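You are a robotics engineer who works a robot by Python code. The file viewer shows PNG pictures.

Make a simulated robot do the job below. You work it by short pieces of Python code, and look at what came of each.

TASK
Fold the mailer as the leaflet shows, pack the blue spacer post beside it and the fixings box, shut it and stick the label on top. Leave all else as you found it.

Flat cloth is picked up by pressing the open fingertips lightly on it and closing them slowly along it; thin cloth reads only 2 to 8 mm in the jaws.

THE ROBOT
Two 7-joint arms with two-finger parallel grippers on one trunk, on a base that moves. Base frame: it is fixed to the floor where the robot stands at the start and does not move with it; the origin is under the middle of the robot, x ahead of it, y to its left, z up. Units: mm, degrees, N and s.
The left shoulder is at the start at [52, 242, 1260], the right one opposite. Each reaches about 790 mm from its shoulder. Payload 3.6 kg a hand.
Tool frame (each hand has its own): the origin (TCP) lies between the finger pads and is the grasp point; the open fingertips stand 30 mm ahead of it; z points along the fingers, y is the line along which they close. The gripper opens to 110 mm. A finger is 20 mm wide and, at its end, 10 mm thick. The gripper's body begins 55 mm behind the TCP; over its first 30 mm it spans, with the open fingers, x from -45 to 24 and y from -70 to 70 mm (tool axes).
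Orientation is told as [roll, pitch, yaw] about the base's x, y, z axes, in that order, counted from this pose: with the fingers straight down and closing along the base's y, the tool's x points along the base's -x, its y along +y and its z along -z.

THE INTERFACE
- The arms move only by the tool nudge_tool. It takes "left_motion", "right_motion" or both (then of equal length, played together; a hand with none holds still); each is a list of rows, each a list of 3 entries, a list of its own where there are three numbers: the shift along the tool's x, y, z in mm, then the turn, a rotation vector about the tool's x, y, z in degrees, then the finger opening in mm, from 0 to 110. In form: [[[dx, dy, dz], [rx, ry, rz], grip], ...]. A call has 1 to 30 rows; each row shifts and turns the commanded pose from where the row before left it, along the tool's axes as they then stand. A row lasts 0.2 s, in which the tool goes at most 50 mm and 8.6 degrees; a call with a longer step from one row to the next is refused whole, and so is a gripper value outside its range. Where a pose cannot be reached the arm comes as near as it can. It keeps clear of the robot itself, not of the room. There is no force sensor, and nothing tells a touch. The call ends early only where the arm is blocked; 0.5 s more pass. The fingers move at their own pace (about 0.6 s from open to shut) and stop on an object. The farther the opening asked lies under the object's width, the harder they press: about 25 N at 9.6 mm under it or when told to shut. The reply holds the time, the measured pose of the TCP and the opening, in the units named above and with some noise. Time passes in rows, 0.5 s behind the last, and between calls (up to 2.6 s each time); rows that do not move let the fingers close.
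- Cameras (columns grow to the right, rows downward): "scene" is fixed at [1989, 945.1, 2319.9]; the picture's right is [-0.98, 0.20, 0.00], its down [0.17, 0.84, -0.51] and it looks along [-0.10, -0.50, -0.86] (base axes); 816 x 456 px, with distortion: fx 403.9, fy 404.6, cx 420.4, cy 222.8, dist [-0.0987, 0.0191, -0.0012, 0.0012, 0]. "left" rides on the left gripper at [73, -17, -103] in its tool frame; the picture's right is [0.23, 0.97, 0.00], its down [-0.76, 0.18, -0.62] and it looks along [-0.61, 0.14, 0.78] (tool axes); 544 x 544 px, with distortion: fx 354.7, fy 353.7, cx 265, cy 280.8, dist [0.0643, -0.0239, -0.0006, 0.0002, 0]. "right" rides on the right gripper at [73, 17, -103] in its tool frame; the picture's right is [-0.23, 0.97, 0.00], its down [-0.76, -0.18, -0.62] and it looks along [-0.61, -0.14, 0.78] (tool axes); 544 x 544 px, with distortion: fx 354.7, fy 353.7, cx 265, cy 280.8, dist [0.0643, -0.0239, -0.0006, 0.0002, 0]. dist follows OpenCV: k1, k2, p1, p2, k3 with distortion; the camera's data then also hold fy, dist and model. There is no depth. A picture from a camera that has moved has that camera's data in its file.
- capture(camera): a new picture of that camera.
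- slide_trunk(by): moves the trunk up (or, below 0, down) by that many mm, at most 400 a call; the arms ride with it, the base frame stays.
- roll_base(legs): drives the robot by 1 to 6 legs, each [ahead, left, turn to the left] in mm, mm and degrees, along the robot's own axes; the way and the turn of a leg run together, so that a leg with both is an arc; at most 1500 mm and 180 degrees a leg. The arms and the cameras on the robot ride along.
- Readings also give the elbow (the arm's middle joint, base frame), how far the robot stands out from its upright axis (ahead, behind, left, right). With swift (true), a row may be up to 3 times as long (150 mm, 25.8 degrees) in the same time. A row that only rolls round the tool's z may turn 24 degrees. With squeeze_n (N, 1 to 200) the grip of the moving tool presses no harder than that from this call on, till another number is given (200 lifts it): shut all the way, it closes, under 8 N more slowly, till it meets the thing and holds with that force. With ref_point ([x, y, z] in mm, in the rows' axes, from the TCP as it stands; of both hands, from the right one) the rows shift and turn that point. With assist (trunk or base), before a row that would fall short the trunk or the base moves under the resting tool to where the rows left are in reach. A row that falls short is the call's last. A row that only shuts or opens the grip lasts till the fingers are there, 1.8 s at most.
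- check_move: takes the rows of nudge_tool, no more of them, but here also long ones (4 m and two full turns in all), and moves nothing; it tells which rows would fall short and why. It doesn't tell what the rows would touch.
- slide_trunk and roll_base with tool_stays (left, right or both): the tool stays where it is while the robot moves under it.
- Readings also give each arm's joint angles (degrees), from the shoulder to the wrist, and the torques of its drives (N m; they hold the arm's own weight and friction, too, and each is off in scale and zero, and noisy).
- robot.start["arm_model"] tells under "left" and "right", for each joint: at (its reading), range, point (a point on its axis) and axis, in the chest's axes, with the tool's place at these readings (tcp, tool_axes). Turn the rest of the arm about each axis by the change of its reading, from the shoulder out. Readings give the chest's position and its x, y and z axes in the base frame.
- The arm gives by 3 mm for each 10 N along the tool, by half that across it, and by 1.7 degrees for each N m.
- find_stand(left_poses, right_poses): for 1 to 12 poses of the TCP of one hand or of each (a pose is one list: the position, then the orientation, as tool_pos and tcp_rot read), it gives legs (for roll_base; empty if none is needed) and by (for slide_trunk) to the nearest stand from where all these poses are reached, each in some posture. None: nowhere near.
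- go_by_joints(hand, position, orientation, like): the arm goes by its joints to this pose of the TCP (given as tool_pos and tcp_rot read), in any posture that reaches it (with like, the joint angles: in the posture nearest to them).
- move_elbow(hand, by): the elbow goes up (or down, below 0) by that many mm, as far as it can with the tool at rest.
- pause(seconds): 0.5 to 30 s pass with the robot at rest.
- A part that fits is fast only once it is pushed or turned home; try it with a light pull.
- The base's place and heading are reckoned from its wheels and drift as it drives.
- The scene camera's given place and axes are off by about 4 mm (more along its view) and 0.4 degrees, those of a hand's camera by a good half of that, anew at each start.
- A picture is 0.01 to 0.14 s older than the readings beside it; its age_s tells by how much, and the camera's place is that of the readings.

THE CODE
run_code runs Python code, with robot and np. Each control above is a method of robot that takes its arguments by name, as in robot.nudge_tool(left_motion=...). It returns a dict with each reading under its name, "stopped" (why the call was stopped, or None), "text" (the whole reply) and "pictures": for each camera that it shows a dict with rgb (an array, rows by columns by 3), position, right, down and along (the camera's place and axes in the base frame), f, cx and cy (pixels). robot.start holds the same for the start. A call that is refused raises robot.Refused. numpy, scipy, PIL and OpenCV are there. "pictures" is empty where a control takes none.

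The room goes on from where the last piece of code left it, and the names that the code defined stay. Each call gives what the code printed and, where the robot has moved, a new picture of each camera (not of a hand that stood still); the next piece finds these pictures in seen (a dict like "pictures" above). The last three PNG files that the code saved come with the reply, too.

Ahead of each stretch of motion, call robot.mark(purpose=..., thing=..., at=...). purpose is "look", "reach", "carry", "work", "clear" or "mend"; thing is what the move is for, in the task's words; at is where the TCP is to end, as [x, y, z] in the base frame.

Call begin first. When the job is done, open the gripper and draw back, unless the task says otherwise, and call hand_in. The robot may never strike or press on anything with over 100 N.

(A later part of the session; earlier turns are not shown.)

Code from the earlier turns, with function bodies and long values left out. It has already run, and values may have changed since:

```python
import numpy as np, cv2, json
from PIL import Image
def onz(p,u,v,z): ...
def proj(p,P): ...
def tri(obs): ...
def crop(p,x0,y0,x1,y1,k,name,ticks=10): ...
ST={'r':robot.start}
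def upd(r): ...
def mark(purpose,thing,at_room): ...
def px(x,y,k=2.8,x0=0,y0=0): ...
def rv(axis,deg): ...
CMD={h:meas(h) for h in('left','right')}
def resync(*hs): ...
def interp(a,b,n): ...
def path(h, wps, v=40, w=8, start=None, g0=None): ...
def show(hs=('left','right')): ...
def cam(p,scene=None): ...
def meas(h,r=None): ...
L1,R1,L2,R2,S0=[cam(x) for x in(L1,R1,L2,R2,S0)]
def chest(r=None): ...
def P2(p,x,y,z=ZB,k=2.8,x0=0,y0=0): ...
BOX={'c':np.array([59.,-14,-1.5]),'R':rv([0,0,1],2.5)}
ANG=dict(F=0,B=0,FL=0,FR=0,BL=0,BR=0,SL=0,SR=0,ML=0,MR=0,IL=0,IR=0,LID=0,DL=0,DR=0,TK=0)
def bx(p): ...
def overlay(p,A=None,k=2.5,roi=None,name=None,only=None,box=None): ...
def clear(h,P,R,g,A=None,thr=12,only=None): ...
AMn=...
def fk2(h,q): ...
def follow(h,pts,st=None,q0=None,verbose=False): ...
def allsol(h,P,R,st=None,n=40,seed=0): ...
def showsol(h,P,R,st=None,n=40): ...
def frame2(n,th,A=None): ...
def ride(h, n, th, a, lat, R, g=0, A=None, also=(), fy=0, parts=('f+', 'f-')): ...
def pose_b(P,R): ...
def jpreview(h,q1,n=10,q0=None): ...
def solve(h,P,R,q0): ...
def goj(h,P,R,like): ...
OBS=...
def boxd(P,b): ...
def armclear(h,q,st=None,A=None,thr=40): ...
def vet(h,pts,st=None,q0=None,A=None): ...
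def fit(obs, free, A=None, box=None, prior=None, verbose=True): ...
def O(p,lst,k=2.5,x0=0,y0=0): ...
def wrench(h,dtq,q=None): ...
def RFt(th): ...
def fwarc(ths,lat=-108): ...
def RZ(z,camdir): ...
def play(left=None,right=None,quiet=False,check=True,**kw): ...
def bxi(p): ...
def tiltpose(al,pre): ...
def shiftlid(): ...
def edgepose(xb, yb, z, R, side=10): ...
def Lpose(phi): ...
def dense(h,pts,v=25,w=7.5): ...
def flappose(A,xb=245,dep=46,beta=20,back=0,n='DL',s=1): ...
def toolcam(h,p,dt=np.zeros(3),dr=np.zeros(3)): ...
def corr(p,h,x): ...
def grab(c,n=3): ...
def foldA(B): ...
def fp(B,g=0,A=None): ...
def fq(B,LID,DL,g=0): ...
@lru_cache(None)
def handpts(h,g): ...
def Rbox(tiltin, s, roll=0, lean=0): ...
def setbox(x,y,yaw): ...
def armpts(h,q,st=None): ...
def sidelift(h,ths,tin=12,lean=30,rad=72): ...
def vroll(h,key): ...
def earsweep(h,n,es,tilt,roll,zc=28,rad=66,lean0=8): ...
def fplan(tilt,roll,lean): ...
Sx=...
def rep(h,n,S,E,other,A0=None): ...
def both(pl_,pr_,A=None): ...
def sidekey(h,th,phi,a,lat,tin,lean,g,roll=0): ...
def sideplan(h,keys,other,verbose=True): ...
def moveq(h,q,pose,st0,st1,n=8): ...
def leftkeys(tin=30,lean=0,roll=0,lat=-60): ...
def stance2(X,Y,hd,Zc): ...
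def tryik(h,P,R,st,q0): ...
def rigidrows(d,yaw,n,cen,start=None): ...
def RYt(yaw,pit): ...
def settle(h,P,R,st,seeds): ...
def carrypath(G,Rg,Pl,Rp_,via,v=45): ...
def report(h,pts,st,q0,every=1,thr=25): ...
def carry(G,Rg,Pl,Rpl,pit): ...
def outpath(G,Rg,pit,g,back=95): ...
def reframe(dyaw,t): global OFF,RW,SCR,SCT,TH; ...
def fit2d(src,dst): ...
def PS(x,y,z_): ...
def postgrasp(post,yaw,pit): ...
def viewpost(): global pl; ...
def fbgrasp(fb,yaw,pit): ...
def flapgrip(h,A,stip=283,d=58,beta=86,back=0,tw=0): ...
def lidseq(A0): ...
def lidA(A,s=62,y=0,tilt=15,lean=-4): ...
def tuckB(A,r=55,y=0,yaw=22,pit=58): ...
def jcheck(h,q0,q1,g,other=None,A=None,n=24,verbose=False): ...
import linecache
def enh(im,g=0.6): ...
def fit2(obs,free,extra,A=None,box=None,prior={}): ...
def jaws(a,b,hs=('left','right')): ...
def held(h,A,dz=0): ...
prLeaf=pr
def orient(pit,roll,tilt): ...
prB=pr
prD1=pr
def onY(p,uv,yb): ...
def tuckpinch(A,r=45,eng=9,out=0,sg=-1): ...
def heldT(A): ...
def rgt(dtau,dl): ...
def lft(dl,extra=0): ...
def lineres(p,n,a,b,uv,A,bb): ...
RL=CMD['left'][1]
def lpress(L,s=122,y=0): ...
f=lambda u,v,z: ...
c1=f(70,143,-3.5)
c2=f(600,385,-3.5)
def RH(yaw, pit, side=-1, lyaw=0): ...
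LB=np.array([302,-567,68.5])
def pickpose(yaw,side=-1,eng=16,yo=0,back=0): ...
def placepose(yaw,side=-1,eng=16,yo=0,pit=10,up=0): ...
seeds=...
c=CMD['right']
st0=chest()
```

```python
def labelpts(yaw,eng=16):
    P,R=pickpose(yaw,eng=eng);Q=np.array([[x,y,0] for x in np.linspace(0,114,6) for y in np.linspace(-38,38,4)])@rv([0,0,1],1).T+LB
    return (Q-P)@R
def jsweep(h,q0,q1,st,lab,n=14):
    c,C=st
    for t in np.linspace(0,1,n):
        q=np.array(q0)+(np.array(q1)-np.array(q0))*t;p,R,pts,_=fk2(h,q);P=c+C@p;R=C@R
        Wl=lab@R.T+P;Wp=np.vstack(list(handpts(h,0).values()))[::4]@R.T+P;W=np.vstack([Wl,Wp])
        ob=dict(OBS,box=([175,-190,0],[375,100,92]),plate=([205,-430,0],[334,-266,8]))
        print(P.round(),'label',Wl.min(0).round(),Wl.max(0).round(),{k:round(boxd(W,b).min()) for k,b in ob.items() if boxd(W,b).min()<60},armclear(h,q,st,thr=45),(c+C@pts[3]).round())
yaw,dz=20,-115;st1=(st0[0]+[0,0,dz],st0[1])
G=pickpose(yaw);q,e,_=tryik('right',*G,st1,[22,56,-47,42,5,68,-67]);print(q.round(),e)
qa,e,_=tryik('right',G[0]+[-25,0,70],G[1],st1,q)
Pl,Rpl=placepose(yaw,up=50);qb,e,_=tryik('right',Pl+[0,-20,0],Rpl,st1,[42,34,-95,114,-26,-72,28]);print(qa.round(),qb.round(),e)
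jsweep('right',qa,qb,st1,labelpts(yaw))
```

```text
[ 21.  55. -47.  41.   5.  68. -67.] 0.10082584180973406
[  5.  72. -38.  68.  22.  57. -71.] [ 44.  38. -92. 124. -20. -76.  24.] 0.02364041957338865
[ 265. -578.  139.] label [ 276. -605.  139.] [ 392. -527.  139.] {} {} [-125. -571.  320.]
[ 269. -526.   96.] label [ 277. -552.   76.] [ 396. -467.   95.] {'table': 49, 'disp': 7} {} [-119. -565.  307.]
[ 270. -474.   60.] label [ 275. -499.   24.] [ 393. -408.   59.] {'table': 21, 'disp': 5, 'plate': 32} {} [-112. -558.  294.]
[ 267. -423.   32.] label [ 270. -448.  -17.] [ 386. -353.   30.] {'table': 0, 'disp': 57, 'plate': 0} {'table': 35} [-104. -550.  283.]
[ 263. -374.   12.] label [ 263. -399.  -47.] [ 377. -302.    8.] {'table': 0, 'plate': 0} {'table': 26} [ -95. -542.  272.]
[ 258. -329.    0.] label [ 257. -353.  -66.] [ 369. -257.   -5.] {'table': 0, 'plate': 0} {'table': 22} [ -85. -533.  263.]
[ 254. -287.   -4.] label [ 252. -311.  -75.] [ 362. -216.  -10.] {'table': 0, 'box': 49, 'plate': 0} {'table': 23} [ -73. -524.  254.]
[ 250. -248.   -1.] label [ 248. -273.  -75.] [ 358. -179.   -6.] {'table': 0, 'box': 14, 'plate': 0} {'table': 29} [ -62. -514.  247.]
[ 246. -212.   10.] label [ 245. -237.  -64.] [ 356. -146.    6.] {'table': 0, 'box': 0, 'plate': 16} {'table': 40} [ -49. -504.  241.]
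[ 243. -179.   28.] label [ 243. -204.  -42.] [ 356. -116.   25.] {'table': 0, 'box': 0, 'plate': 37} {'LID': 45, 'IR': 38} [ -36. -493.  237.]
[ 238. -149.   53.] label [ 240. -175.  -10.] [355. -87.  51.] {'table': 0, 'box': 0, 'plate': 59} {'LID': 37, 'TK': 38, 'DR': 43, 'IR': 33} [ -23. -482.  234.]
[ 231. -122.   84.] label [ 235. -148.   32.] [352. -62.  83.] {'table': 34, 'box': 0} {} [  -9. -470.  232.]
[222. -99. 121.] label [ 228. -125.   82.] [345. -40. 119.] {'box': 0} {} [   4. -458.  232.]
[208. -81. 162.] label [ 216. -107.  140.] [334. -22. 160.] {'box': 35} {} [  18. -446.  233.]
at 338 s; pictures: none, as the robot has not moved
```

```python
def labelpts(yaw,eng=16,side=1):
    P,R=pickpose(yaw,side,eng=eng);Q=np.array([[x,y,0] for x in np.linspace(0,114,6) for y in np.linspace(-38,38,4)])@rv([0,0,1],1).T+LB
    return (Q-P)@R
for yaw,dz in((15,-105),(22,-125)):
    st1=(st0[0]+[0,0,dz],st0[1])
    Pp,Rp_=pickpose(yaw,1,back=55)
    for seed in([12,62,-45,46,8,73,110],[28,60,-70,46,25,75,100]):
        qh,e,el=tryik('right',Pp-[0,0,dz],Rp_,st0,seed);print('yaw',yaw,'hover',qh.round(),round(e,1),el.round())
        G=pickpose(yaw,1);p2=path('right',[(*G,30)],start=(Pp,Rp_),g0=30,v=20);print('   pick',vet('right',p2,st1,qh));q=follow('right',p2,st1,qh)[-1][4]
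        Pl,Rpl=placepose(yaw,1)
        p3=path('right',[(G[0]+[-12,0,50],G[1],0),(Pl+[10,-200,45],Rpl,0),(Pl+[0,0,30],Rpl,0),(Pl,Rpl,0)],start=G,g0=0,v=35)
        res=follow('right',p3,st1,q);print('   carry',vet('right',p3,st1,q),res[-1][3].round(),clear('right',Pl,Rpl,0,thr=30))
for x,r_ in zip(p3,res): print(x[0].round(),r_[4].round(),r_[3].round())
qs=np.array(ST['r']['right_joint angles'])
p1=path('right',[(c[0]+[0,-45,25],c[1],30)]);qs2=follow('right',p1)[-1][4]
jsweep('right',qs2,qh,st0,np.zeros((1,3)),10)
```

```text
yaw 15 hover [  6.  60. -40.  53.  18.  66. 103.] 0.2 [-123. -542.  380.]
   pick maxerr 0.0 margin 44 (j4) elbY -537..-524 elbZ 259..269 qend [ 17.  55. -44.  46.  13.  61. 109.] {'table': 24, 'hand:disp': 1}
   carry maxerr 0.0 margin 4 (j2) elbY -564..-172 elbZ 144..311 qend [-21. -15. -18. 111.  19. -17.  61.] {'table': 49, 'hand:disp': 17, 'cab': -74} [-250. -190.  159.] {'f+:F': 27.7, 'f+:LID': 16.4, 'f+:TK': 23.3, 'f-:F': 12.7, 'f-:LID': 4.6, 'f-:TK': 8.3, 'body:F': 24.4}
yaw 15 hover [ 19.  65. -67.  54.  34.  73.  94.] 0.2 [ -99. -551.  401.]
   pick maxerr 0.0 margin 44 (j4) elbY -546..-532 elbZ 279..291 qend [ 27.  59. -68.  46.  31.  67. 100.] {'table': 24, 'hand:disp': 1}
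   carry maxerr 0.0 margin 18 (j4) elbY -578..-392 elbZ 163..351 qend [ 17.  26. -69. 111. 109.  61. -23.] {'table': 49, 'hand:disp': 17, 'cab': 42} [ -73. -392.  163.] {'f+:F': 27.7, 'f+:LID': 16.4, 'f+:TK': 23.3, 'f-:F': 12.7, 'f-:LID': 4.6, 'f-:TK': 8.3, 'body:F': 24.4}
yaw 22 hover [ 13.  62. -45.  46.   7.  75. 110.] 0.2 [-105. -545.  389.]
   pick maxerr 0.0 margin 39 (j4) elbY -540..-528 elbZ 251..259 qend [ 22.  56. -48.  41.   3.  70. 114.] {'table': 24, 'hand:disp': 0}
   carry maxerr 0.0 margin 12 (j2) elbY -576..-214 elbZ 120..320 qend [-17.  -7. -20. 116.  25. -25.  68.] {'table': 49, 'hand:disp': 16, 'cab': -74} [-235. -231.  125.] {'f+:F': 27.7, 'f+:LID': 16.2, 'f+:TK': 23.3, 'f-:F': 12.7, 'f-:LID': 4.3, 'f-:TK': 8.3, 'body:F': 16.1, 'body:LID': 24.9, 'body:TK': 24.9}
yaw 22 hover [ 25.  65. -72.  46.  23.  80. 102.] 0.1 [ -87. -551.  407.]
   pick maxerr 0.0 margin 39 (j4) elbY -546..-534 elbZ 268..278 qend [ 32.  59. -72.  41.  21.  74. 107.] {'table': 24, 'hand:disp': 0}
   carry maxerr 0.0 margin 16 (j4) elbY -583..-422 elbZ 166..352 qend [ 24.  32. -74. 116. 116.  57. -20.] {'table': 49, 'hand:disp': 16} [ -47. -422.  166.] {'f+:F': 27.7, 'f+:LID': 16.2, 'f+:TK': 23.3, 'f-:F': 12.7, 'f-:LID': 4.3, 'f-:TK': 8.3, 'body:F': 16.1, 'body:LID': 24.9, 'body:TK': 24.9}
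[ 284. -579.   94.] [ 30.  66. -71.  52.  25.  69. 106.] [ -75. -554.  293.]
[ 278. -579.  118.] [ 29.  72. -70.  61.  28.  66. 105.] [ -89. -567.  317.]
[ 272. -547.  122.] [ 27.  75. -68.  72.  34.  60. 100.] [-100. -574.  330.]
[ 266. -515.  126.] [ 25.  77. -67.  81.  41.  55.  95.] [-108. -579.  341.]
[ 260. -484.  130.] [ 23.  79. -66.  89.  48.  50.  89.] [-113. -581.  347.]
[ 254. -452.  134.] [ 22.  80. -65.  97.  55.  46.  82.] [-116. -583.  351.]
[ 248. -420.  138.] [ 20.  80. -64. 103.  63.  43.  74.] [-117. -583.  352.]
[ 242. -389.  141.] [ 19.  80. -63. 109.  71.  40.  65.] [-117. -582.  348.]
[ 236. -357.  145.] [ 19.  78. -62. 114.  81.  37.  54.] [-116. -580.  342.]
[ 230. -325.  149.] [ 19.  76. -62. 119.  92.  36.  42.] [-113. -577.  332.]
[ 224. -294.  153.] [ 19.  73. -62. 123. 102.  36.  29.] [-108. -572.  319.]
[ 218. -262.  157.] [ 21.  70. -63. 127. 112.  38.  16.] [-101. -564.  303.]
[ 217. -229.  154.] [ 22.  64. -65. 128. 118.  42.   5.] [ -90. -550.  278.]
[ 215. -195.  152.] [ 24.  58. -67. 128. 121.  46.  -4.] [ -77. -532.  254.]
[ 213. -162.  149.] [ 25.  52. -69. 127. 122.  50. -11.] [ -65. -510.  230.]
[ 212. -129.  147.] [ 25.  46. -71. 126. 122.  54. -17.] [ -54. -484.  208.]
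[210. -95. 144.] [ 26.  39. -72. 124. 122.  58. -22.] [ -45. -456.  189.]
[208. -62. 142.] [ 26.  33. -73. 121. 121.  61. -26.] [ -37. -426.  173.]
[208. -62. 112.] [ 24.  32. -74. 116. 116.  57. -20.] [ -47. -422.  166.]
[ 206. -264.  141.] label [ 206. -264.  141.] [ 206. -264.  141.] {} {} [ -11. -452.  330.]
[ 215. -292.  145.] label [ 215. -292.  145.] [ 215. -292.  145.] {} {} [ -19. -465.  336.]
[ 224. -322.  149.] label [ 224. -322.  149.] [ 224. -322.  149.] {} {} [ -27. -478.  342.]
[ 232. -355.  153.] label [ 232. -355.  153.] [ 232. -355.  153.] {'disp': 57} {} [ -36. -490.  349.]
[ 239. -391.  157.] label [ 239. -391.  157.] [ 239. -391.  157.] {} {} [ -45. -502.  357.]
[ 244. -429.  162.] label [ 244. -429.  162.] [ 244. -429.  162.] {'table': 59} {} [ -53. -513.  366.]
[ 247. -470.  168.] label [ 247. -470.  168.] [ 247. -470.  168.] {} {} [ -62. -524.  375.]
[ 247. -512.  175.] label [ 247. -512.  175.] [ 247. -512.  175.] {} {} [ -70. -533.  385.]
[ 245. -555.  184.] label [ 245. -555.  184.] [ 245. -555.  184.] {} {} [ -78. -543.  396.]
[ 240. -600.  193.] label [ 240. -600.  193.] [ 240. -600.  193.] {} {} [ -87. -551.  407.]
at 338 s; pictures: none, as the robot has not moved
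```

```python
YAW,DZ=22,-125
resync();cl=CMD['left'];c=CMD['right']
pL=[(cl[0]+[0,0,4],cl[1],0),(cl[0]+[0,0,12],cl[1],0)]+path('left',[(np.array([300,5,325.]),RL,0)],start=(cl[0]+[0,0,12],cl[1]),v=42)
pR=[(c[0],c[1],8)]*2+path('right',[(c[0]+[0,-48,28],c[1],30)],v=14)
print(len(pL),len(pR),vet('left',pL),vet('right',pR))
mark('clear','lid of the mailer',pL[-1][0])
play(pL,pR)
pr=grab('right',4);pl=grab('left',4)
overlay(pr,k=3,roi=(200,20,544,330),name='r.png',only=['LID']);overlay(pl,k=2,name='l.png',only=['LID','F','SL','SR']);
```

```text
7 6 maxerr 0.0 margin 34 (j2) elbY 235..285 elbZ 436..554 qend [  95.   20. -101.   80.  129.  -82.   -8.] {} maxerr 0.0 margin 21 (j7) elbY -454..-420 elbZ 314..331 qend [  33.   39.  -59.   48.  -56.  103. -150.] {}
left pos [295.76   7.16 323.8 ] err [-4.24  2.16 -1.2 ] rerr [-0.1 -0.   0.3] w 0.0 elb [144.13 290.01 558.4 ] q [96.1, 21.0, -102.3, 82.7, 128.8, -80.5, -8.1] tq [17.04, 0.03, 6.82, -0.9, 0.24, 0.17, 0.02]
right pos [ 203.14 -269.68  142.7 ] err [-3.1  -2.94 -1.2 ] rerr [-0.04  0.1  -0.1 ] w 30.0 elb [ -11.32 -463.69  331.6 ] q [33.2, 40.0, -62.5, 49.3, -52.3, 101.9, -150.0] tq [10.99, 6.8, 4.77, 1.51, 0.82, 0.66, 0.11]
at 340 s; pictures: scene, right, left, r.png, l.png
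```

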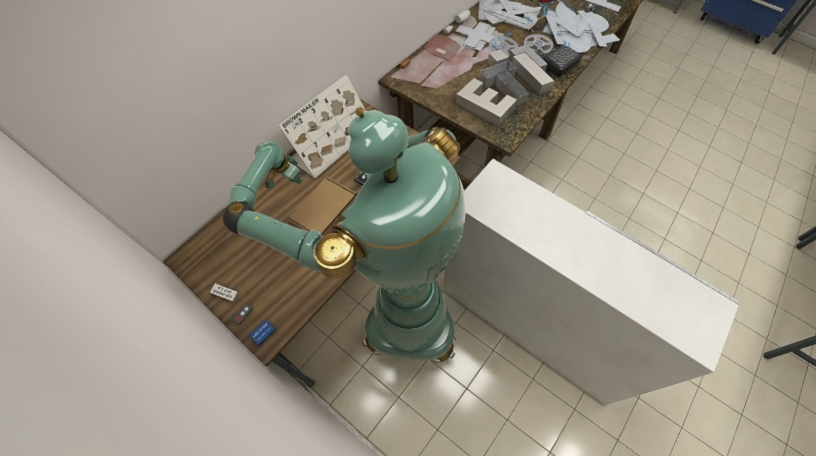

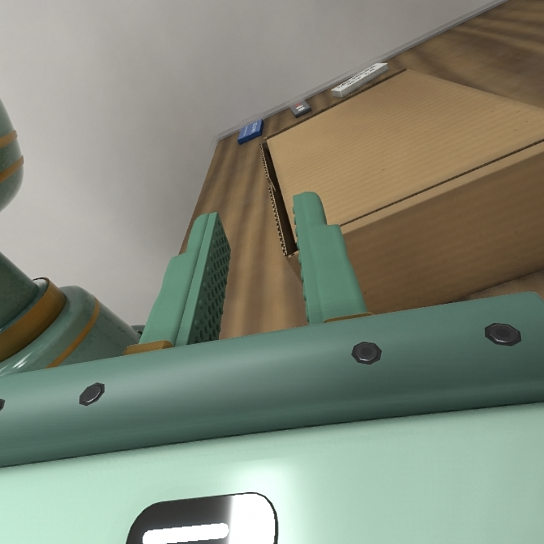

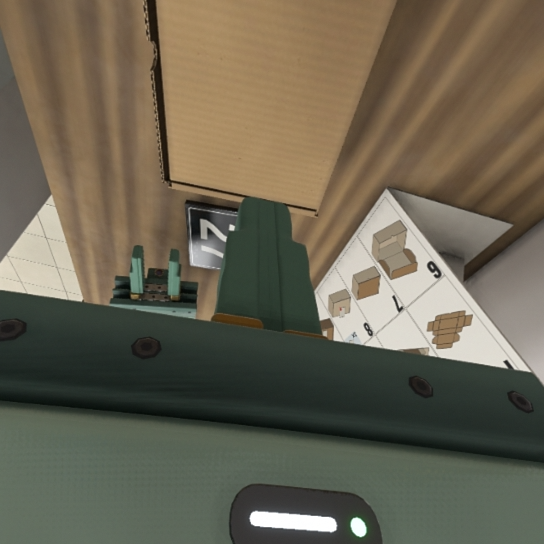

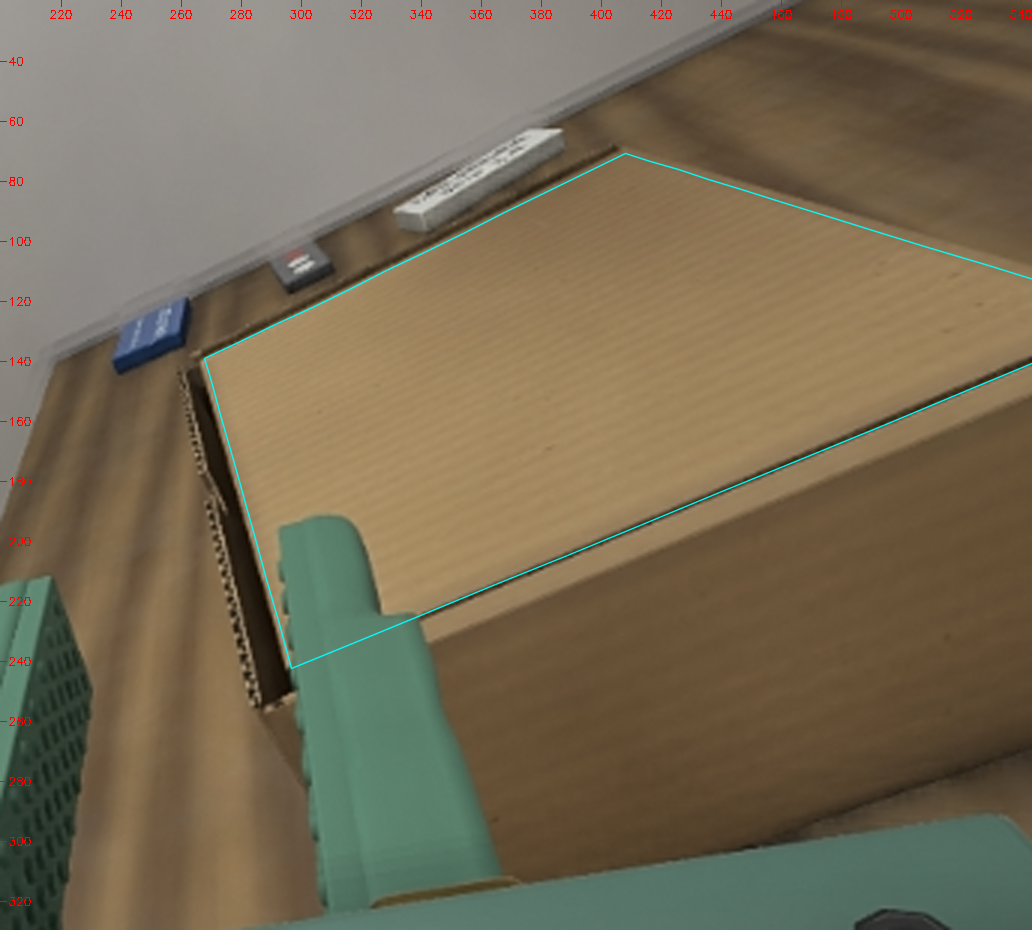

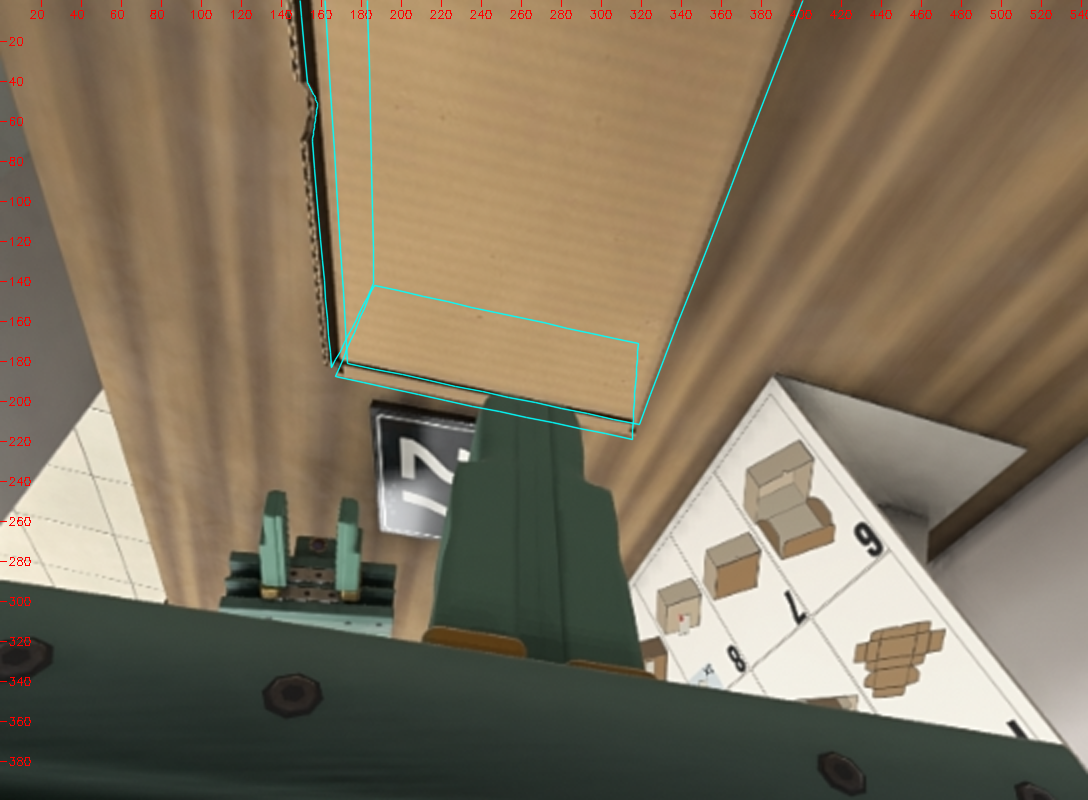

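```python
plBox=pl;prBox=pr
Pp,Rp_=pickpose(YAW,1,back=55);Ph=Pp-[0,0,DZ]
qh,e,el=solve('right',Ph,Rp_,[30,66,-82,46,29,82,99]);qs=np.array(ST['r']['right_joint angles']);print(qh.round(),e,el)
j=jcheck('right',qs,qh,30,None,ANG,n=24);print(j)
mark('reach','label',pickpose(YAW,1)[0])
if min(j[0].values(),default=99)>30: goj('right',Ph,Rp_,qh)
pr=grab('right',4);prL1=pr;crop(pr,0,0,544,400,2,'r.png',20);
```

```text
[ 30.  67. -82.  48.  29.  82.  99.] 0.13650641921177953 [ -79.55 -555.78  414.55]
({'hand:disp': 57}, 'len', 341, 'dev', 23, 'sink', 0)
left pos [296.17   7.35 323.5 ] err [-3.83  2.35 -1.5 ] rerr [-0.1 -0.   0.3] w 0.0 elb [144.13 290.01 558.4 ] q [96.2, 21.1, -102.2, 82.7, 128.8, -80.6, -8.1] tq [17.26, 0.36, 6.7, -0.64, 0.18, 0.26, -0.02]
right pos [ 238.81 -600.32  194.3 ] err [-0.95 -0.1   0.8 ] rerr [-0.03  0.32  0.13] w 30.0 elb [ -84.91 -558.77  414.8 ] q [28.9, 66.7, -79.9, 48.1, 28.0, 81.0, 99.5] tq [7.41, 13.51, 4.12, -2.12, 0.38, 0.82, 0.05]
at 345 s; pictures: scene, right, r.png
```

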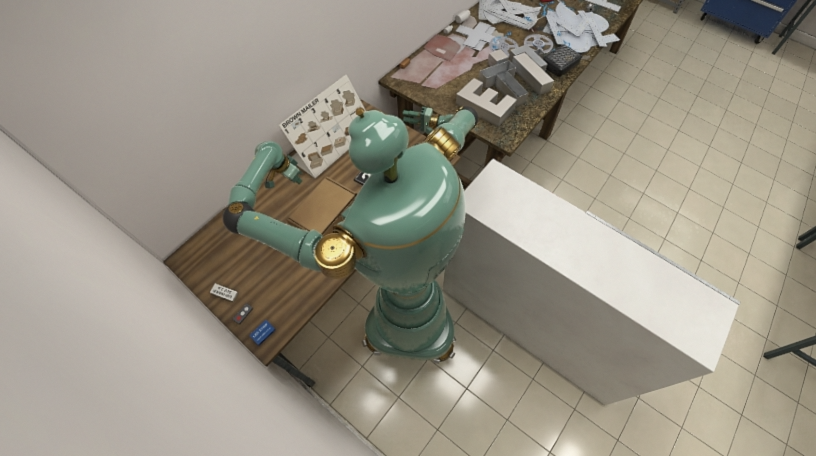

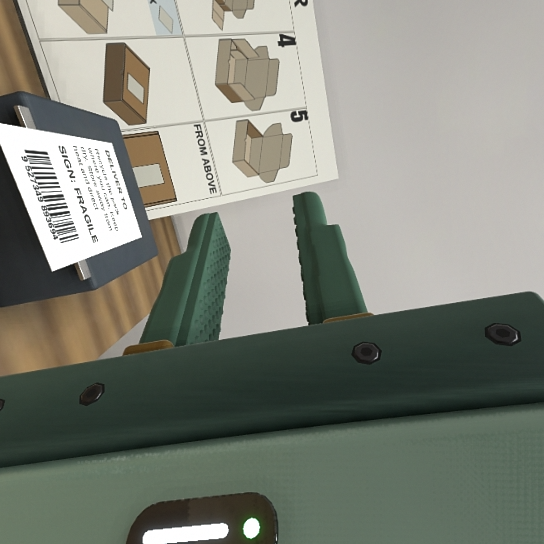

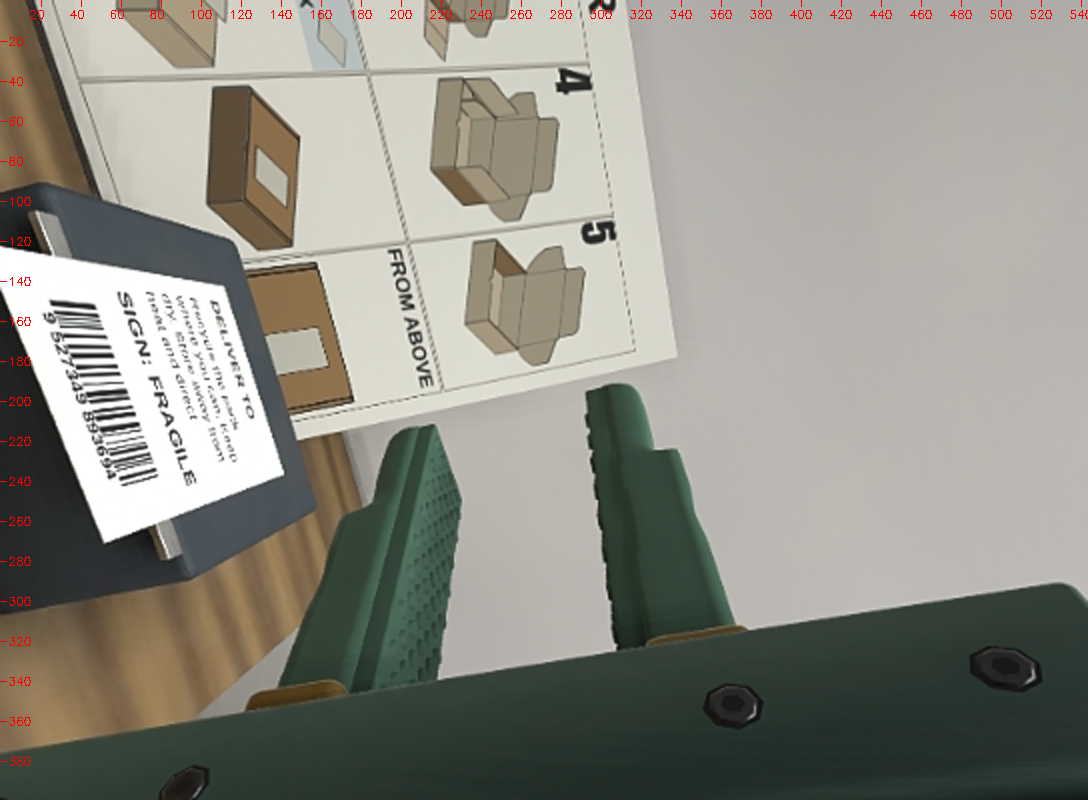

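```python
crop(pr,0,80,190,310,5,'r.png',10)
for nm,a,b in(('bl',(112.3,142.5),px(523,789,6,0,80)),('br',(141.7,236.5),px(165,906,6,0,80))): print(nm,tri([(pr,*a),(prD1,*b)]))
for z_ in(66,68.5,71):
    print(z_,[onz(pr,*uv,z_).round(1) for uv in((112.3,142.5),(141.7,236.5),(52,271),(0,123.5))],'beak',[onz(pr,*uv,z_).round(1) for uv in((17,106),(83,278))])
def rect(p,quad,W,H,m=40):
    p=cam(p);K=np.array([[p['f'],0,p['cx']],[0,p.get('fy',p['f']),p['cy']],[0,0,1]]);D=np.array(p['dist'])
    und=cv2.undistort(p['rgb'],K,D);q=cv2.undistortPoints(np.array(quad,float).reshape(-1,1,2),K,D,P=K).reshape(-1,2)
    M=cv2.getPerspectiveTransform(q.astype(np.float32),np.float32([[m,m],[W+m,m],[W+m,H+m],[m,H+m]]))
    return cv2.warpPerspective(und,M,(W+2*m,H+2*m),flags=cv2.INTER_CUBIC)
crop(prLeaf,0,290,150,360,7,'a.png',10)
Image.fromarray(rect(prD1,[px(912,840,6,0,80),px(630,927,6,0,80),px(530,770,6,0,80),px(806,641,6,0,80)],530,352)).save('b.png')
```

```text
bl (array([ 406.27, -516.04,   73.25]), [0.5, 0.5])
br (array([ 406.54, -591.19,   73.39]), [0.7, 0.7])
66 [array([ 420.5, -513.3,   66. ]), array([ 420.5, -592.2,   66. ]), array([ 301.6, -593.9,   66. ]), array([ 305.5, -515.6,   66. ])] beak [array([ 323. , -504.1,   66. ]), array([ 324.9, -604.5,   66. ])]
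68.5 [array([ 415.2, -514.3,   68.5]), array([ 415.3, -591.8,   68.5]), array([ 298.4, -593.5,   68.5]), array([ 302.2, -516.6,   68.5])] beak [array([ 319.5, -505.3,   68.5]), array([ 321.3, -604. ,   68.5])]
71 [array([ 410. , -515.3,   71. ]), array([ 410. , -591.5,   71. ]), array([ 295.1, -593.2,   71. ]), array([ 299. , -517.6,   71. ])] beak [array([ 315.9, -506.5,   71. ]), array([ 317.7, -603.4,   71. ])]
at 345 s; pictures: r.png, a.png, b.png
```

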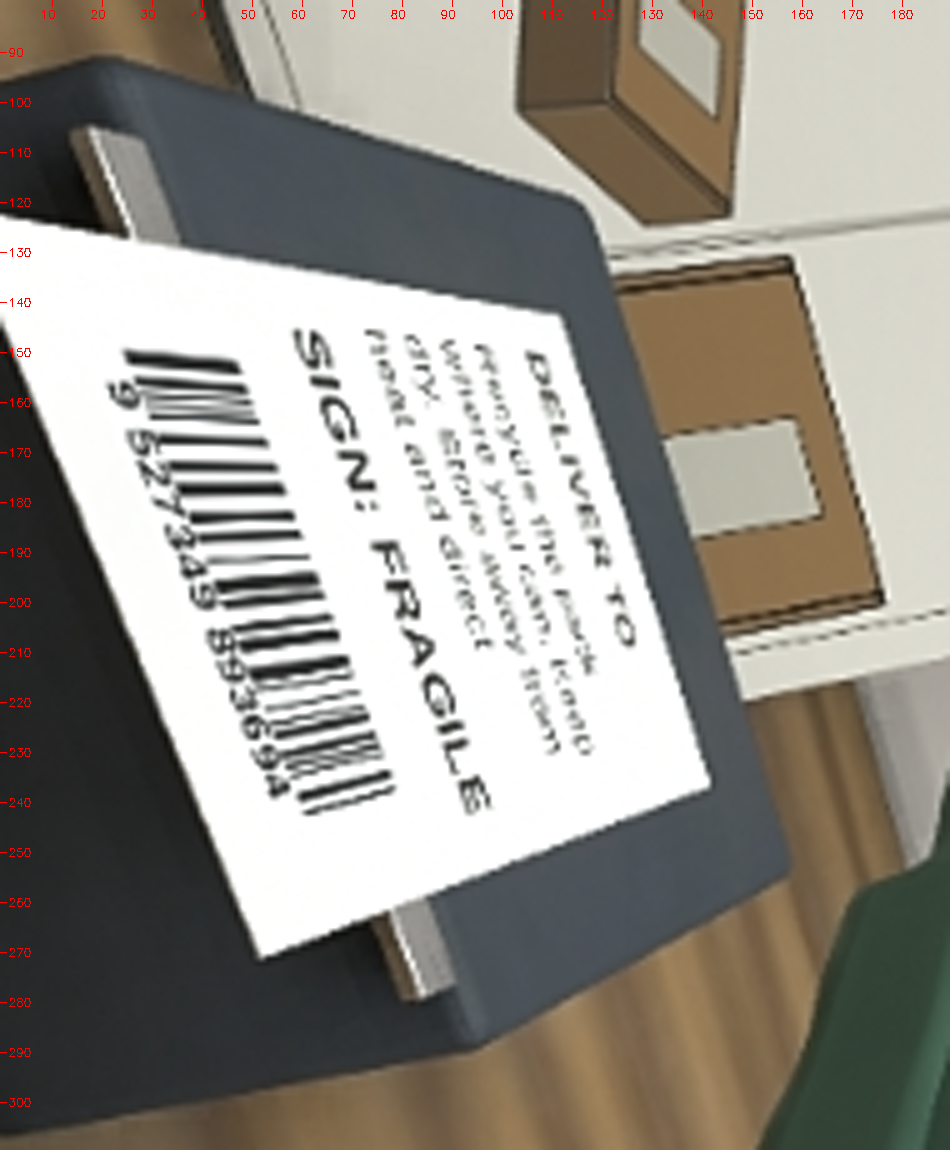

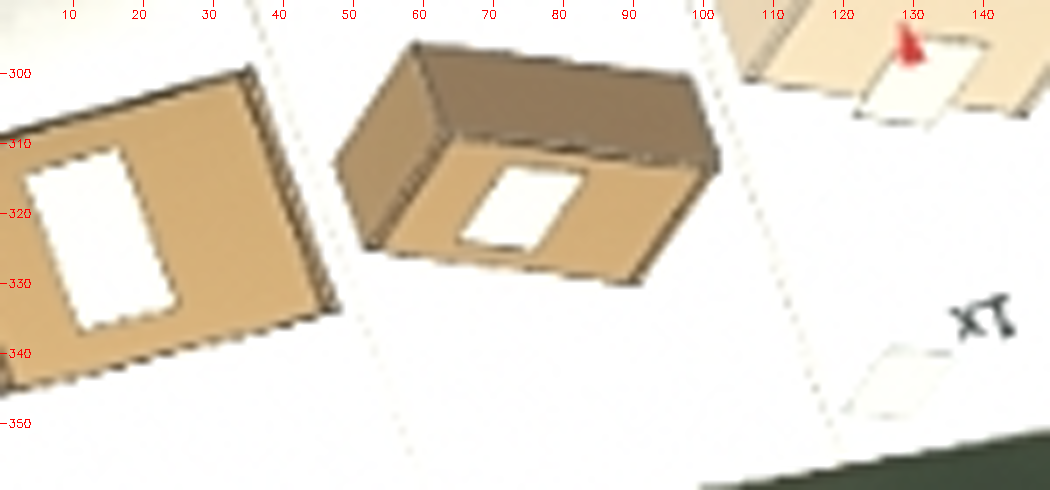

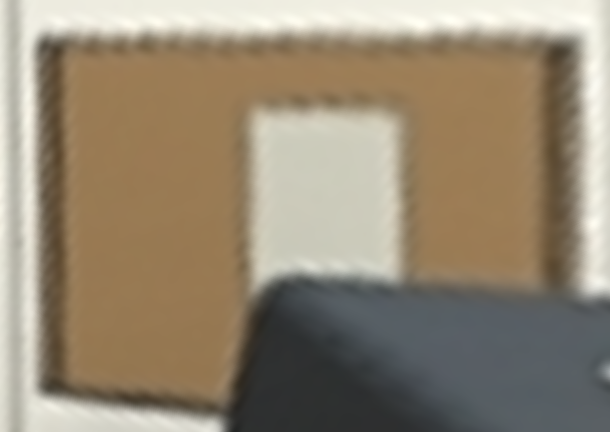

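```python
prL1=pr=grab('right',8)
crop(pr,100,20,350,240,4,'r.png',10)
out=[]
pics=[(k,v) for k,v in globals().items() if isinstance(v,dict) and 'rgb' in v and 'position' in v]
for k,v in pics:
    try:
        p=cam(v);tg=np.array([505,-540,60.]);d=tg-p['position'];uv=proj(p,tg)[0]
        if d@p['along']>0 and 0<uv[0]<p['rgb'].shape[1] and 0<uv[1]<340: out.append((k,p['position'].round(),uv.round(),round(np.linalg.norm(d))))
    except Exception as e: pass
for o in out: print(o)
```

```text
('S0', array([-638.,  428., 1537.]), array([360., 120.]), 2103)
('Sx', array([-638.,  428., 1537.]), array([360., 120.]), 2103)
('pr', array([ 116., -574.,  211.]), array([155., 178.]), 418)
('ps', array([-638.,  428., 1537.]), array([360., 120.]), 2103)
('p0', array([-638.,  428., 1537.]), array([360., 120.]), 2104)
('ps0', array([-638.,  428., 1537.]), array([360., 120.]), 2103)
('prLeaf', array([ 148., -130.,  236.]), array([ 19., 330.]), 572)
('plB', array([ 69., 115., 169.]), array([  2., 168.]), 794)
('prB', array([ 105., -127.,  130.]), array([  8., 289.]), 580)
('prD1', array([  63., -281.,  187.]), array([119., 216.]), 528)
('prL1', array([ 116., -574.,  211.]), array([155., 178.]), 418)
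at 345 s; pictures: r.png
```

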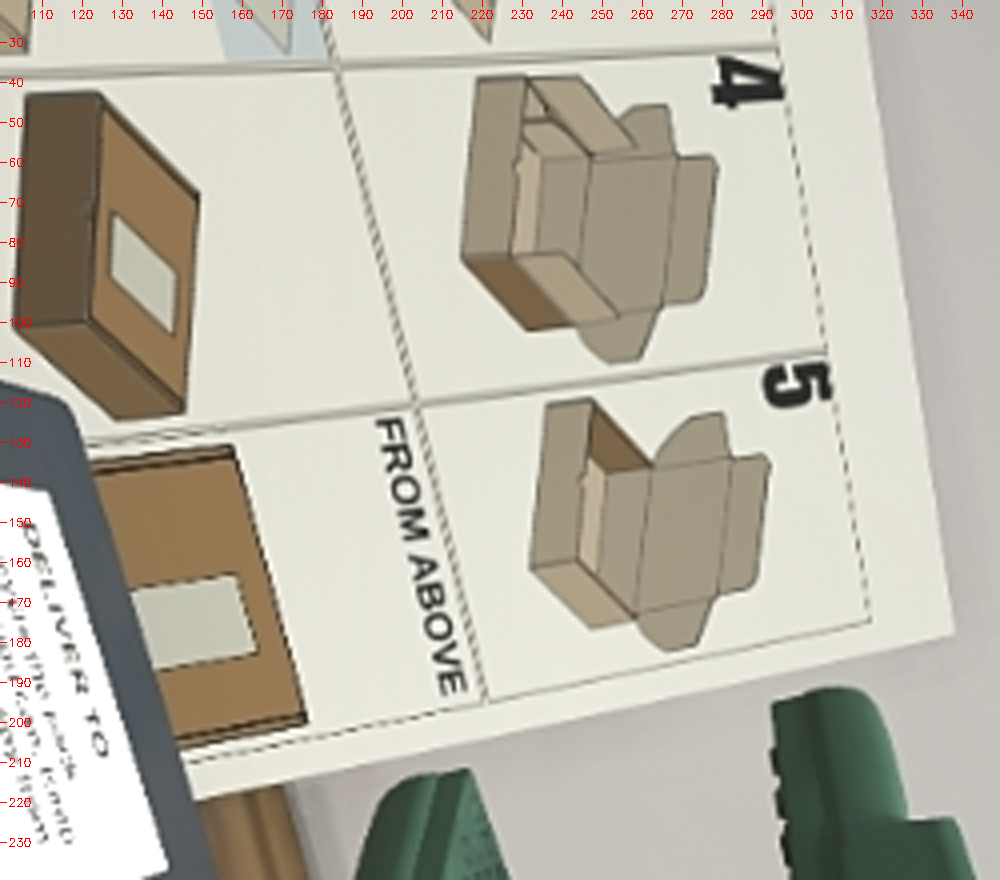

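```python
def undist(p,uv):
    p=cam(p);K=np.array([[p['f'],0,p['cx']],[0,p.get('fy',p['f']),p['cy']],[0,0,1]]);return cv2.undistortPoints(np.array(uv,float).reshape(-1,1,2),K,np.array(p['dist']),P=K).reshape(-1,2)
g=lambda u,v:px(u,v,4,100,20)
# panel grid: (col,row); row 0 top border, row 1 middle
src_=[g(778,48),g(827,352),g(870,623),g(336,67),g(415,405),g(487,702)]
dst_=[(0,0),(1,0),(2,0),(0,1),(1,1),(2,1)]
Hm,_=cv2.findHomography(undist(pr,src_),np.array(dst_,float),0)
t_=lambda uv:cv2.perspectiveTransform(undist(pr,uv).reshape(-1,1,2),Hm).reshape(-1,2)
print(t_(src_).round(3))
bxc=t_([g(233,445),g(307,722),g(88,462),g(182,747)]);lb=t_([g(237,573),g(258,652),g(133,590),g(156,670)])
print(bxc.round(3),lb.round(3))
L_,R_=bxc[[0,2],0].mean(),bxc[[1,3],0].mean();W_=R_-L_
print('label centre offset mm',(lb[:,0].mean()-(L_+R_)/2)/W_*264.6,'width',(lb[[1,3],0].mean()-lb[[0,2],0].mean())/W_*264.6)
# front-to-back from the earlier picture
h=lambda u,v:px(u,v,7,0,290)
crop(prLeaf,0,290,60,355,14,'a.png',10);crop(prB,0,255,60,315,14,'b.png',10);
```

```text
[[-0.  0.]
 [ 1. -0.]
 [ 2. -0.]
 [-0.  1.]
 [ 1.  1.]
 [ 2.  1.]]
[[1.05 1.39]
 [1.95 1.4 ]
 [1.05 1.67]
 [1.95 1.65]] [[1.44 1.45]
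 [1.7  1.45]
 [1.45 1.66]
 [1.7  1.66]]
label centre offset mm 20.0840556770587 width 75.08114233575857
at 345 s; pictures: a.png, b.png
```

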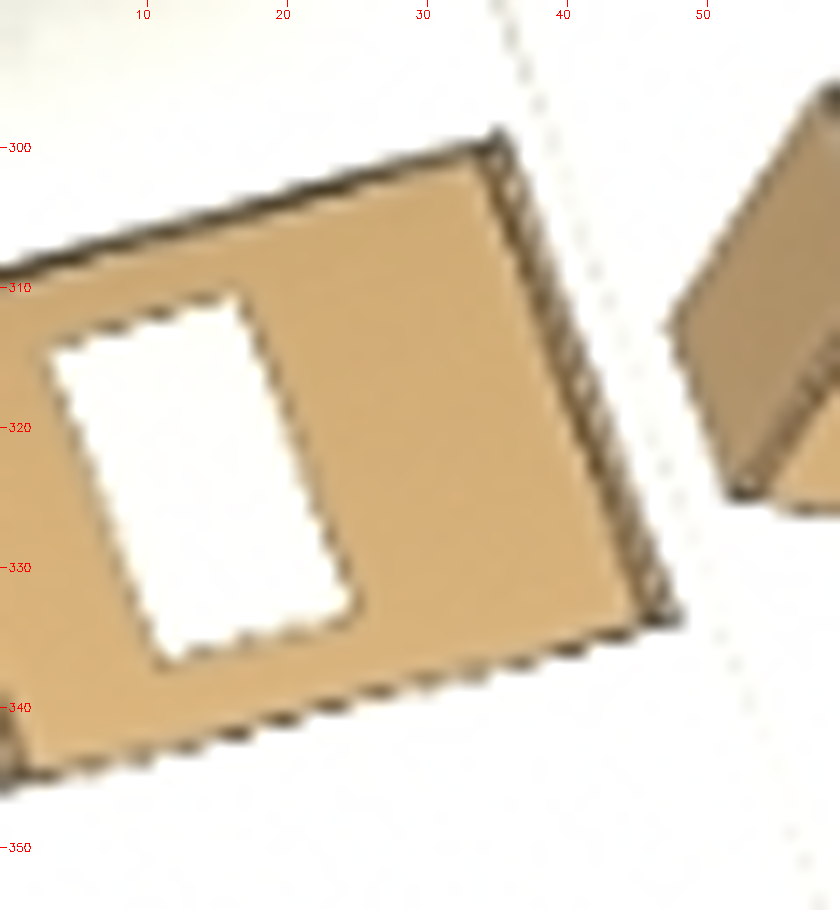

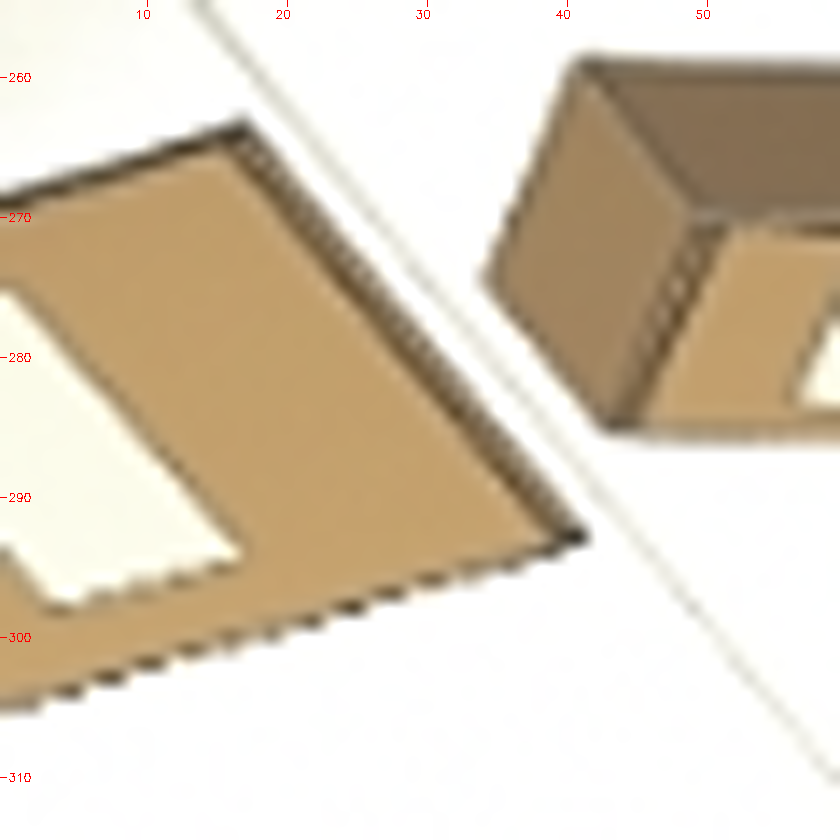

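```python
for z_ in(0,60,120,180): print(z_,[P2(Sx,u,v,z_,6,320,60).round() for u,v in((355,130),(960,455))])
Pw,rw=armpts('right',ST['r']['right_joint angles']);print((Pw[:,1]-rw).min(),Pw[(Pw[:,1]-rw).argmin()])
ps=grab('scene',4);crop(ps,380,60,520,170,7,'s.png',20);
```

```text
0 [array([ 671., -868.,    0.]), array([  -3., -875.,    0.])]
60 [array([ 620., -817.,   60.]), array([ -28., -824.,   60.])]
120 [array([ 569., -767.,  120.]), array([ -53., -773.,  120.])]
180 [array([ 518., -716.,  180.]), array([ -78., -722.,  180.])]
-721.7458697771527 [  65.16 -675.75  194.87]
at 345 s; pictures: s.png
```

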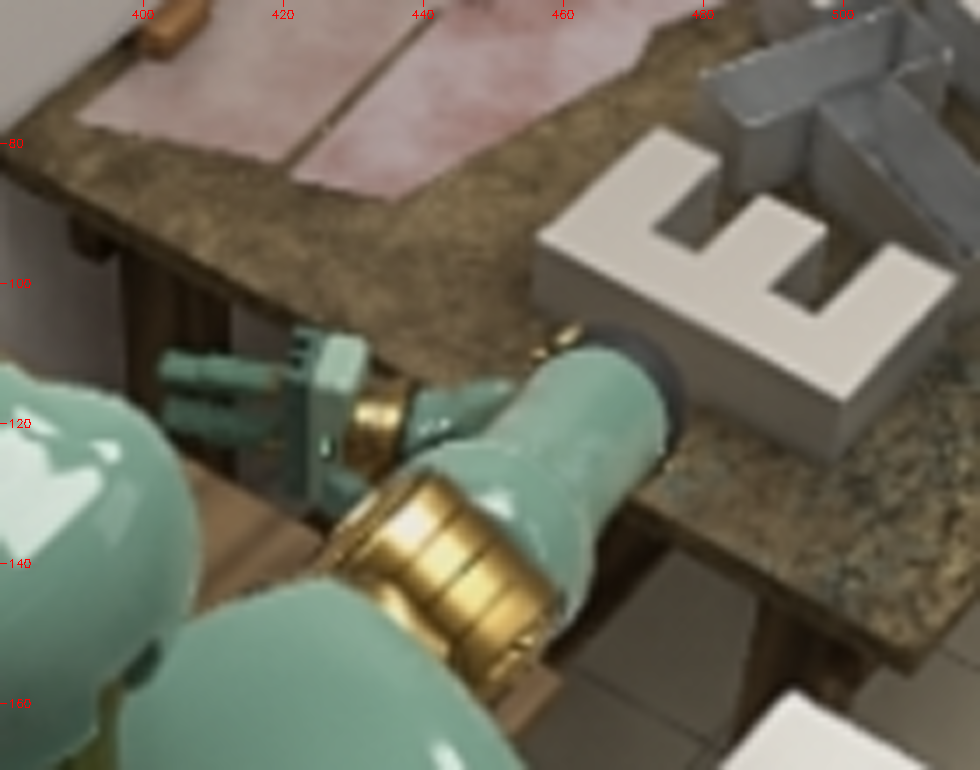

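```python
LB=np.array([292.5,-554.5,73.3]);OBS['disp']=([315,-622,-4],[432,-490,73])
mark('reach','label',pickpose(YAW,1,eng=14)[0])
r=upd(robot.slide_trunk(by=-119));print(r.get('stopped'),chest()[0],r['stands out']);resync();show()
pr=grab('right',4);prL2=pr;crop(pr,100,60,440,345,3,'r.png',10)
P,R=meas('right');print(P,R)
```

```text
None [-150.15  -40.54  432.4 ] [560.0, 308.0, 405.0, 692.0]
left pos [298.93   5.36 207.  ] err [0. 0. 0.] rerr [0. 0. 0.] w 0.0 elb [159.92 305.65 394.3 ] q [90.2, 24.0, -87.5, 89.6, 120.9, -92.3, 3.1] tq [15.96, -0.23, 6.76, 0.35, 0.09, 0.36, -0.05]
right pos [ 239.16 -600.99   74.8 ] err [0. 0. 0.] rerr [0. 0. 0.] w 30.0 elb [ -86.99 -558.63  292.1 ] q [15.9, 67.8, -56.5, 52.8, 19.5, 78.2, 101.0] tq [6.19, 14.86, 4.23, -1.48, 0.38, 0.85, 0.08]
[ 239.16 -600.99   74.8 ] [[-0.39  0.    0.92]
 [ 0.92  0.    0.39]
 [ 0.    1.   -0.  ]]
at 347 s; pictures: scene, right, left, r.png
```

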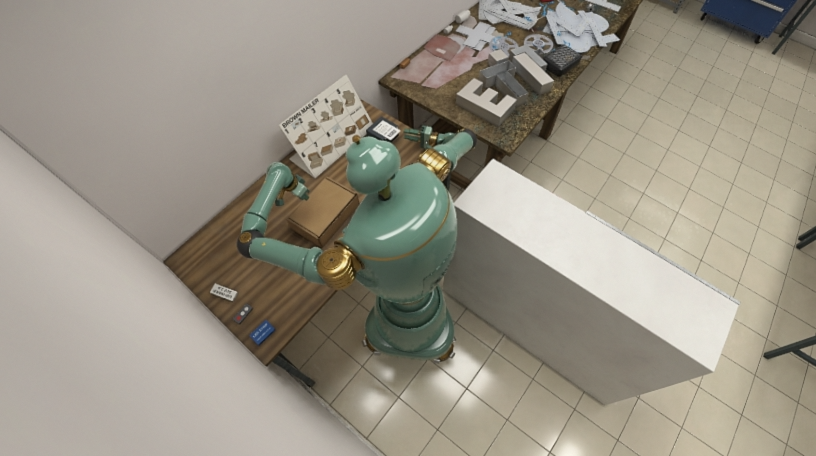

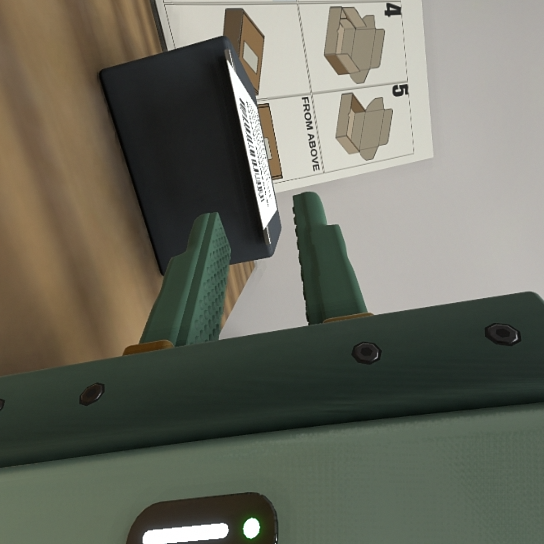

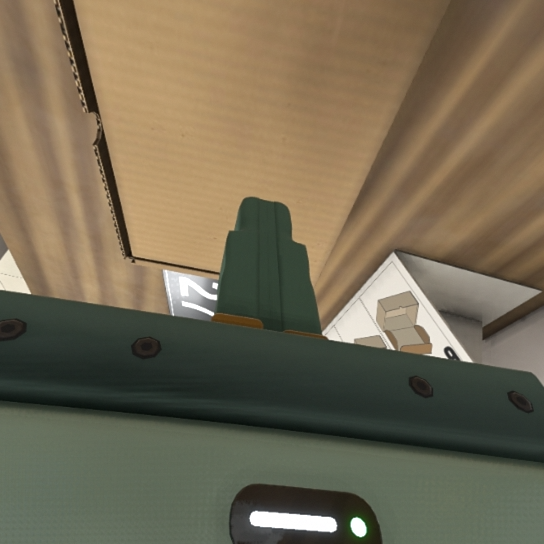

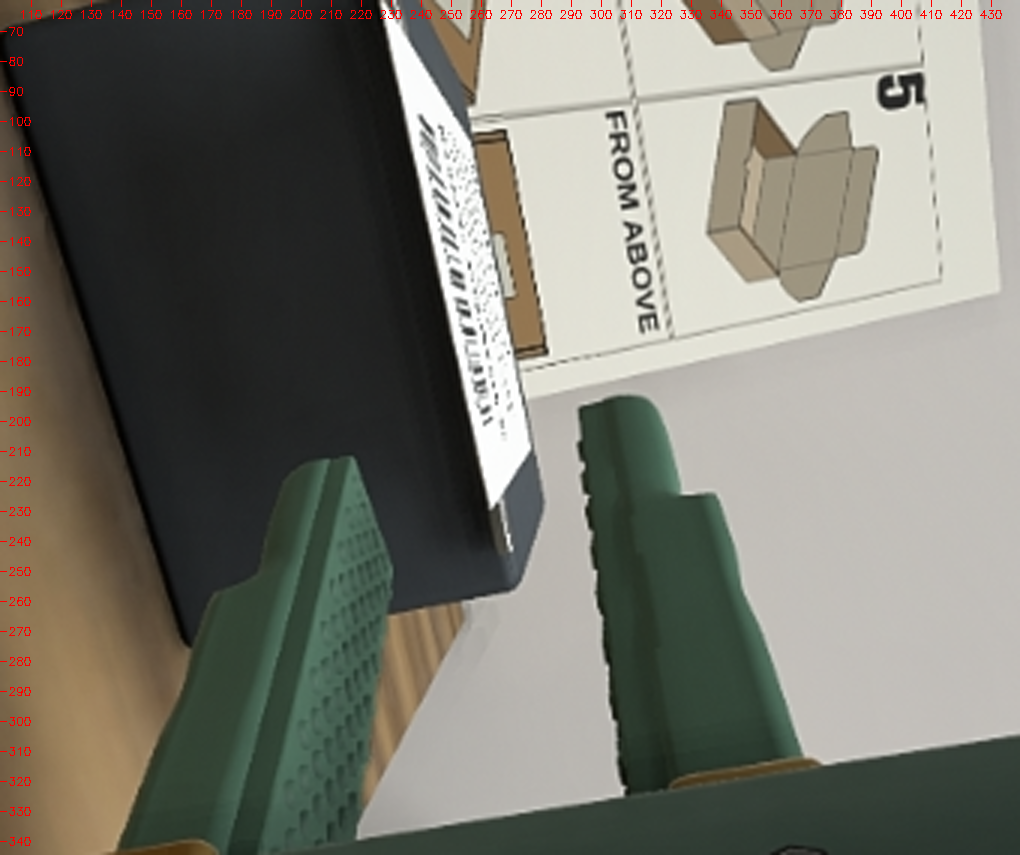

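```python
k_=lambda u,v:px(u,v,3,100,60)
for nm,a,b in(('fr',(52,271),k_(493,508)),('br',(141.7,236.5),k_(531,452)),('bl',(112.3,142.5),k_(470,135)),('beak r',(83,278.5),k_(509,551))): print(nm,tri([(prL1,*a),(prL2,*b)]))
crop(prL2,205,30,275,130,9,'r.png',10);
for z_ in(72.5,73.5,74.5): print(z_,[onz(prL1,*uv,z_).round(1) for uv in((112.3,142.5),(141.7,236.5),(52,271),(0,123.5),(0,142))])
```

```text
fr (array([ 293.39, -593.04,   72.37]), [0.1, 0.1])
br (array([ 407.55, -592.15,   72.13]), [0.8, 0.8])
bl (array([ 407.08, -515.33,   72.31]), [0.6, 0.6])
beak r (array([ 317.66, -604.06,   70.85]), [0.3, 0.3])
72.5 [array([ 406.8, -516. ,   72.5]), array([ 406.8, -591.3,   72.5]), array([ 293.2, -593. ,   72.5]), array([ 297. , -518.2,   72.5]), array([ 292.3, -527.3,   72.5])]
73.5 [array([ 404.7, -516.4,   73.5]), array([ 404.7, -591.2,   73.5]), array([ 291.9, -592.8,   73.5]), array([ 295.7, -518.6,   73.5]), array([ 291.1, -527.6,   73.5])]
74.5 [array([ 402.6, -516.8,   74.5]), array([ 402.6, -591.1,   74.5]), array([ 290.7, -592.7,   74.5]), array([ 294.4, -519. ,   74.5]), array([ 289.8, -527.9,   74.5])]
at 347 s; pictures: r.png
```

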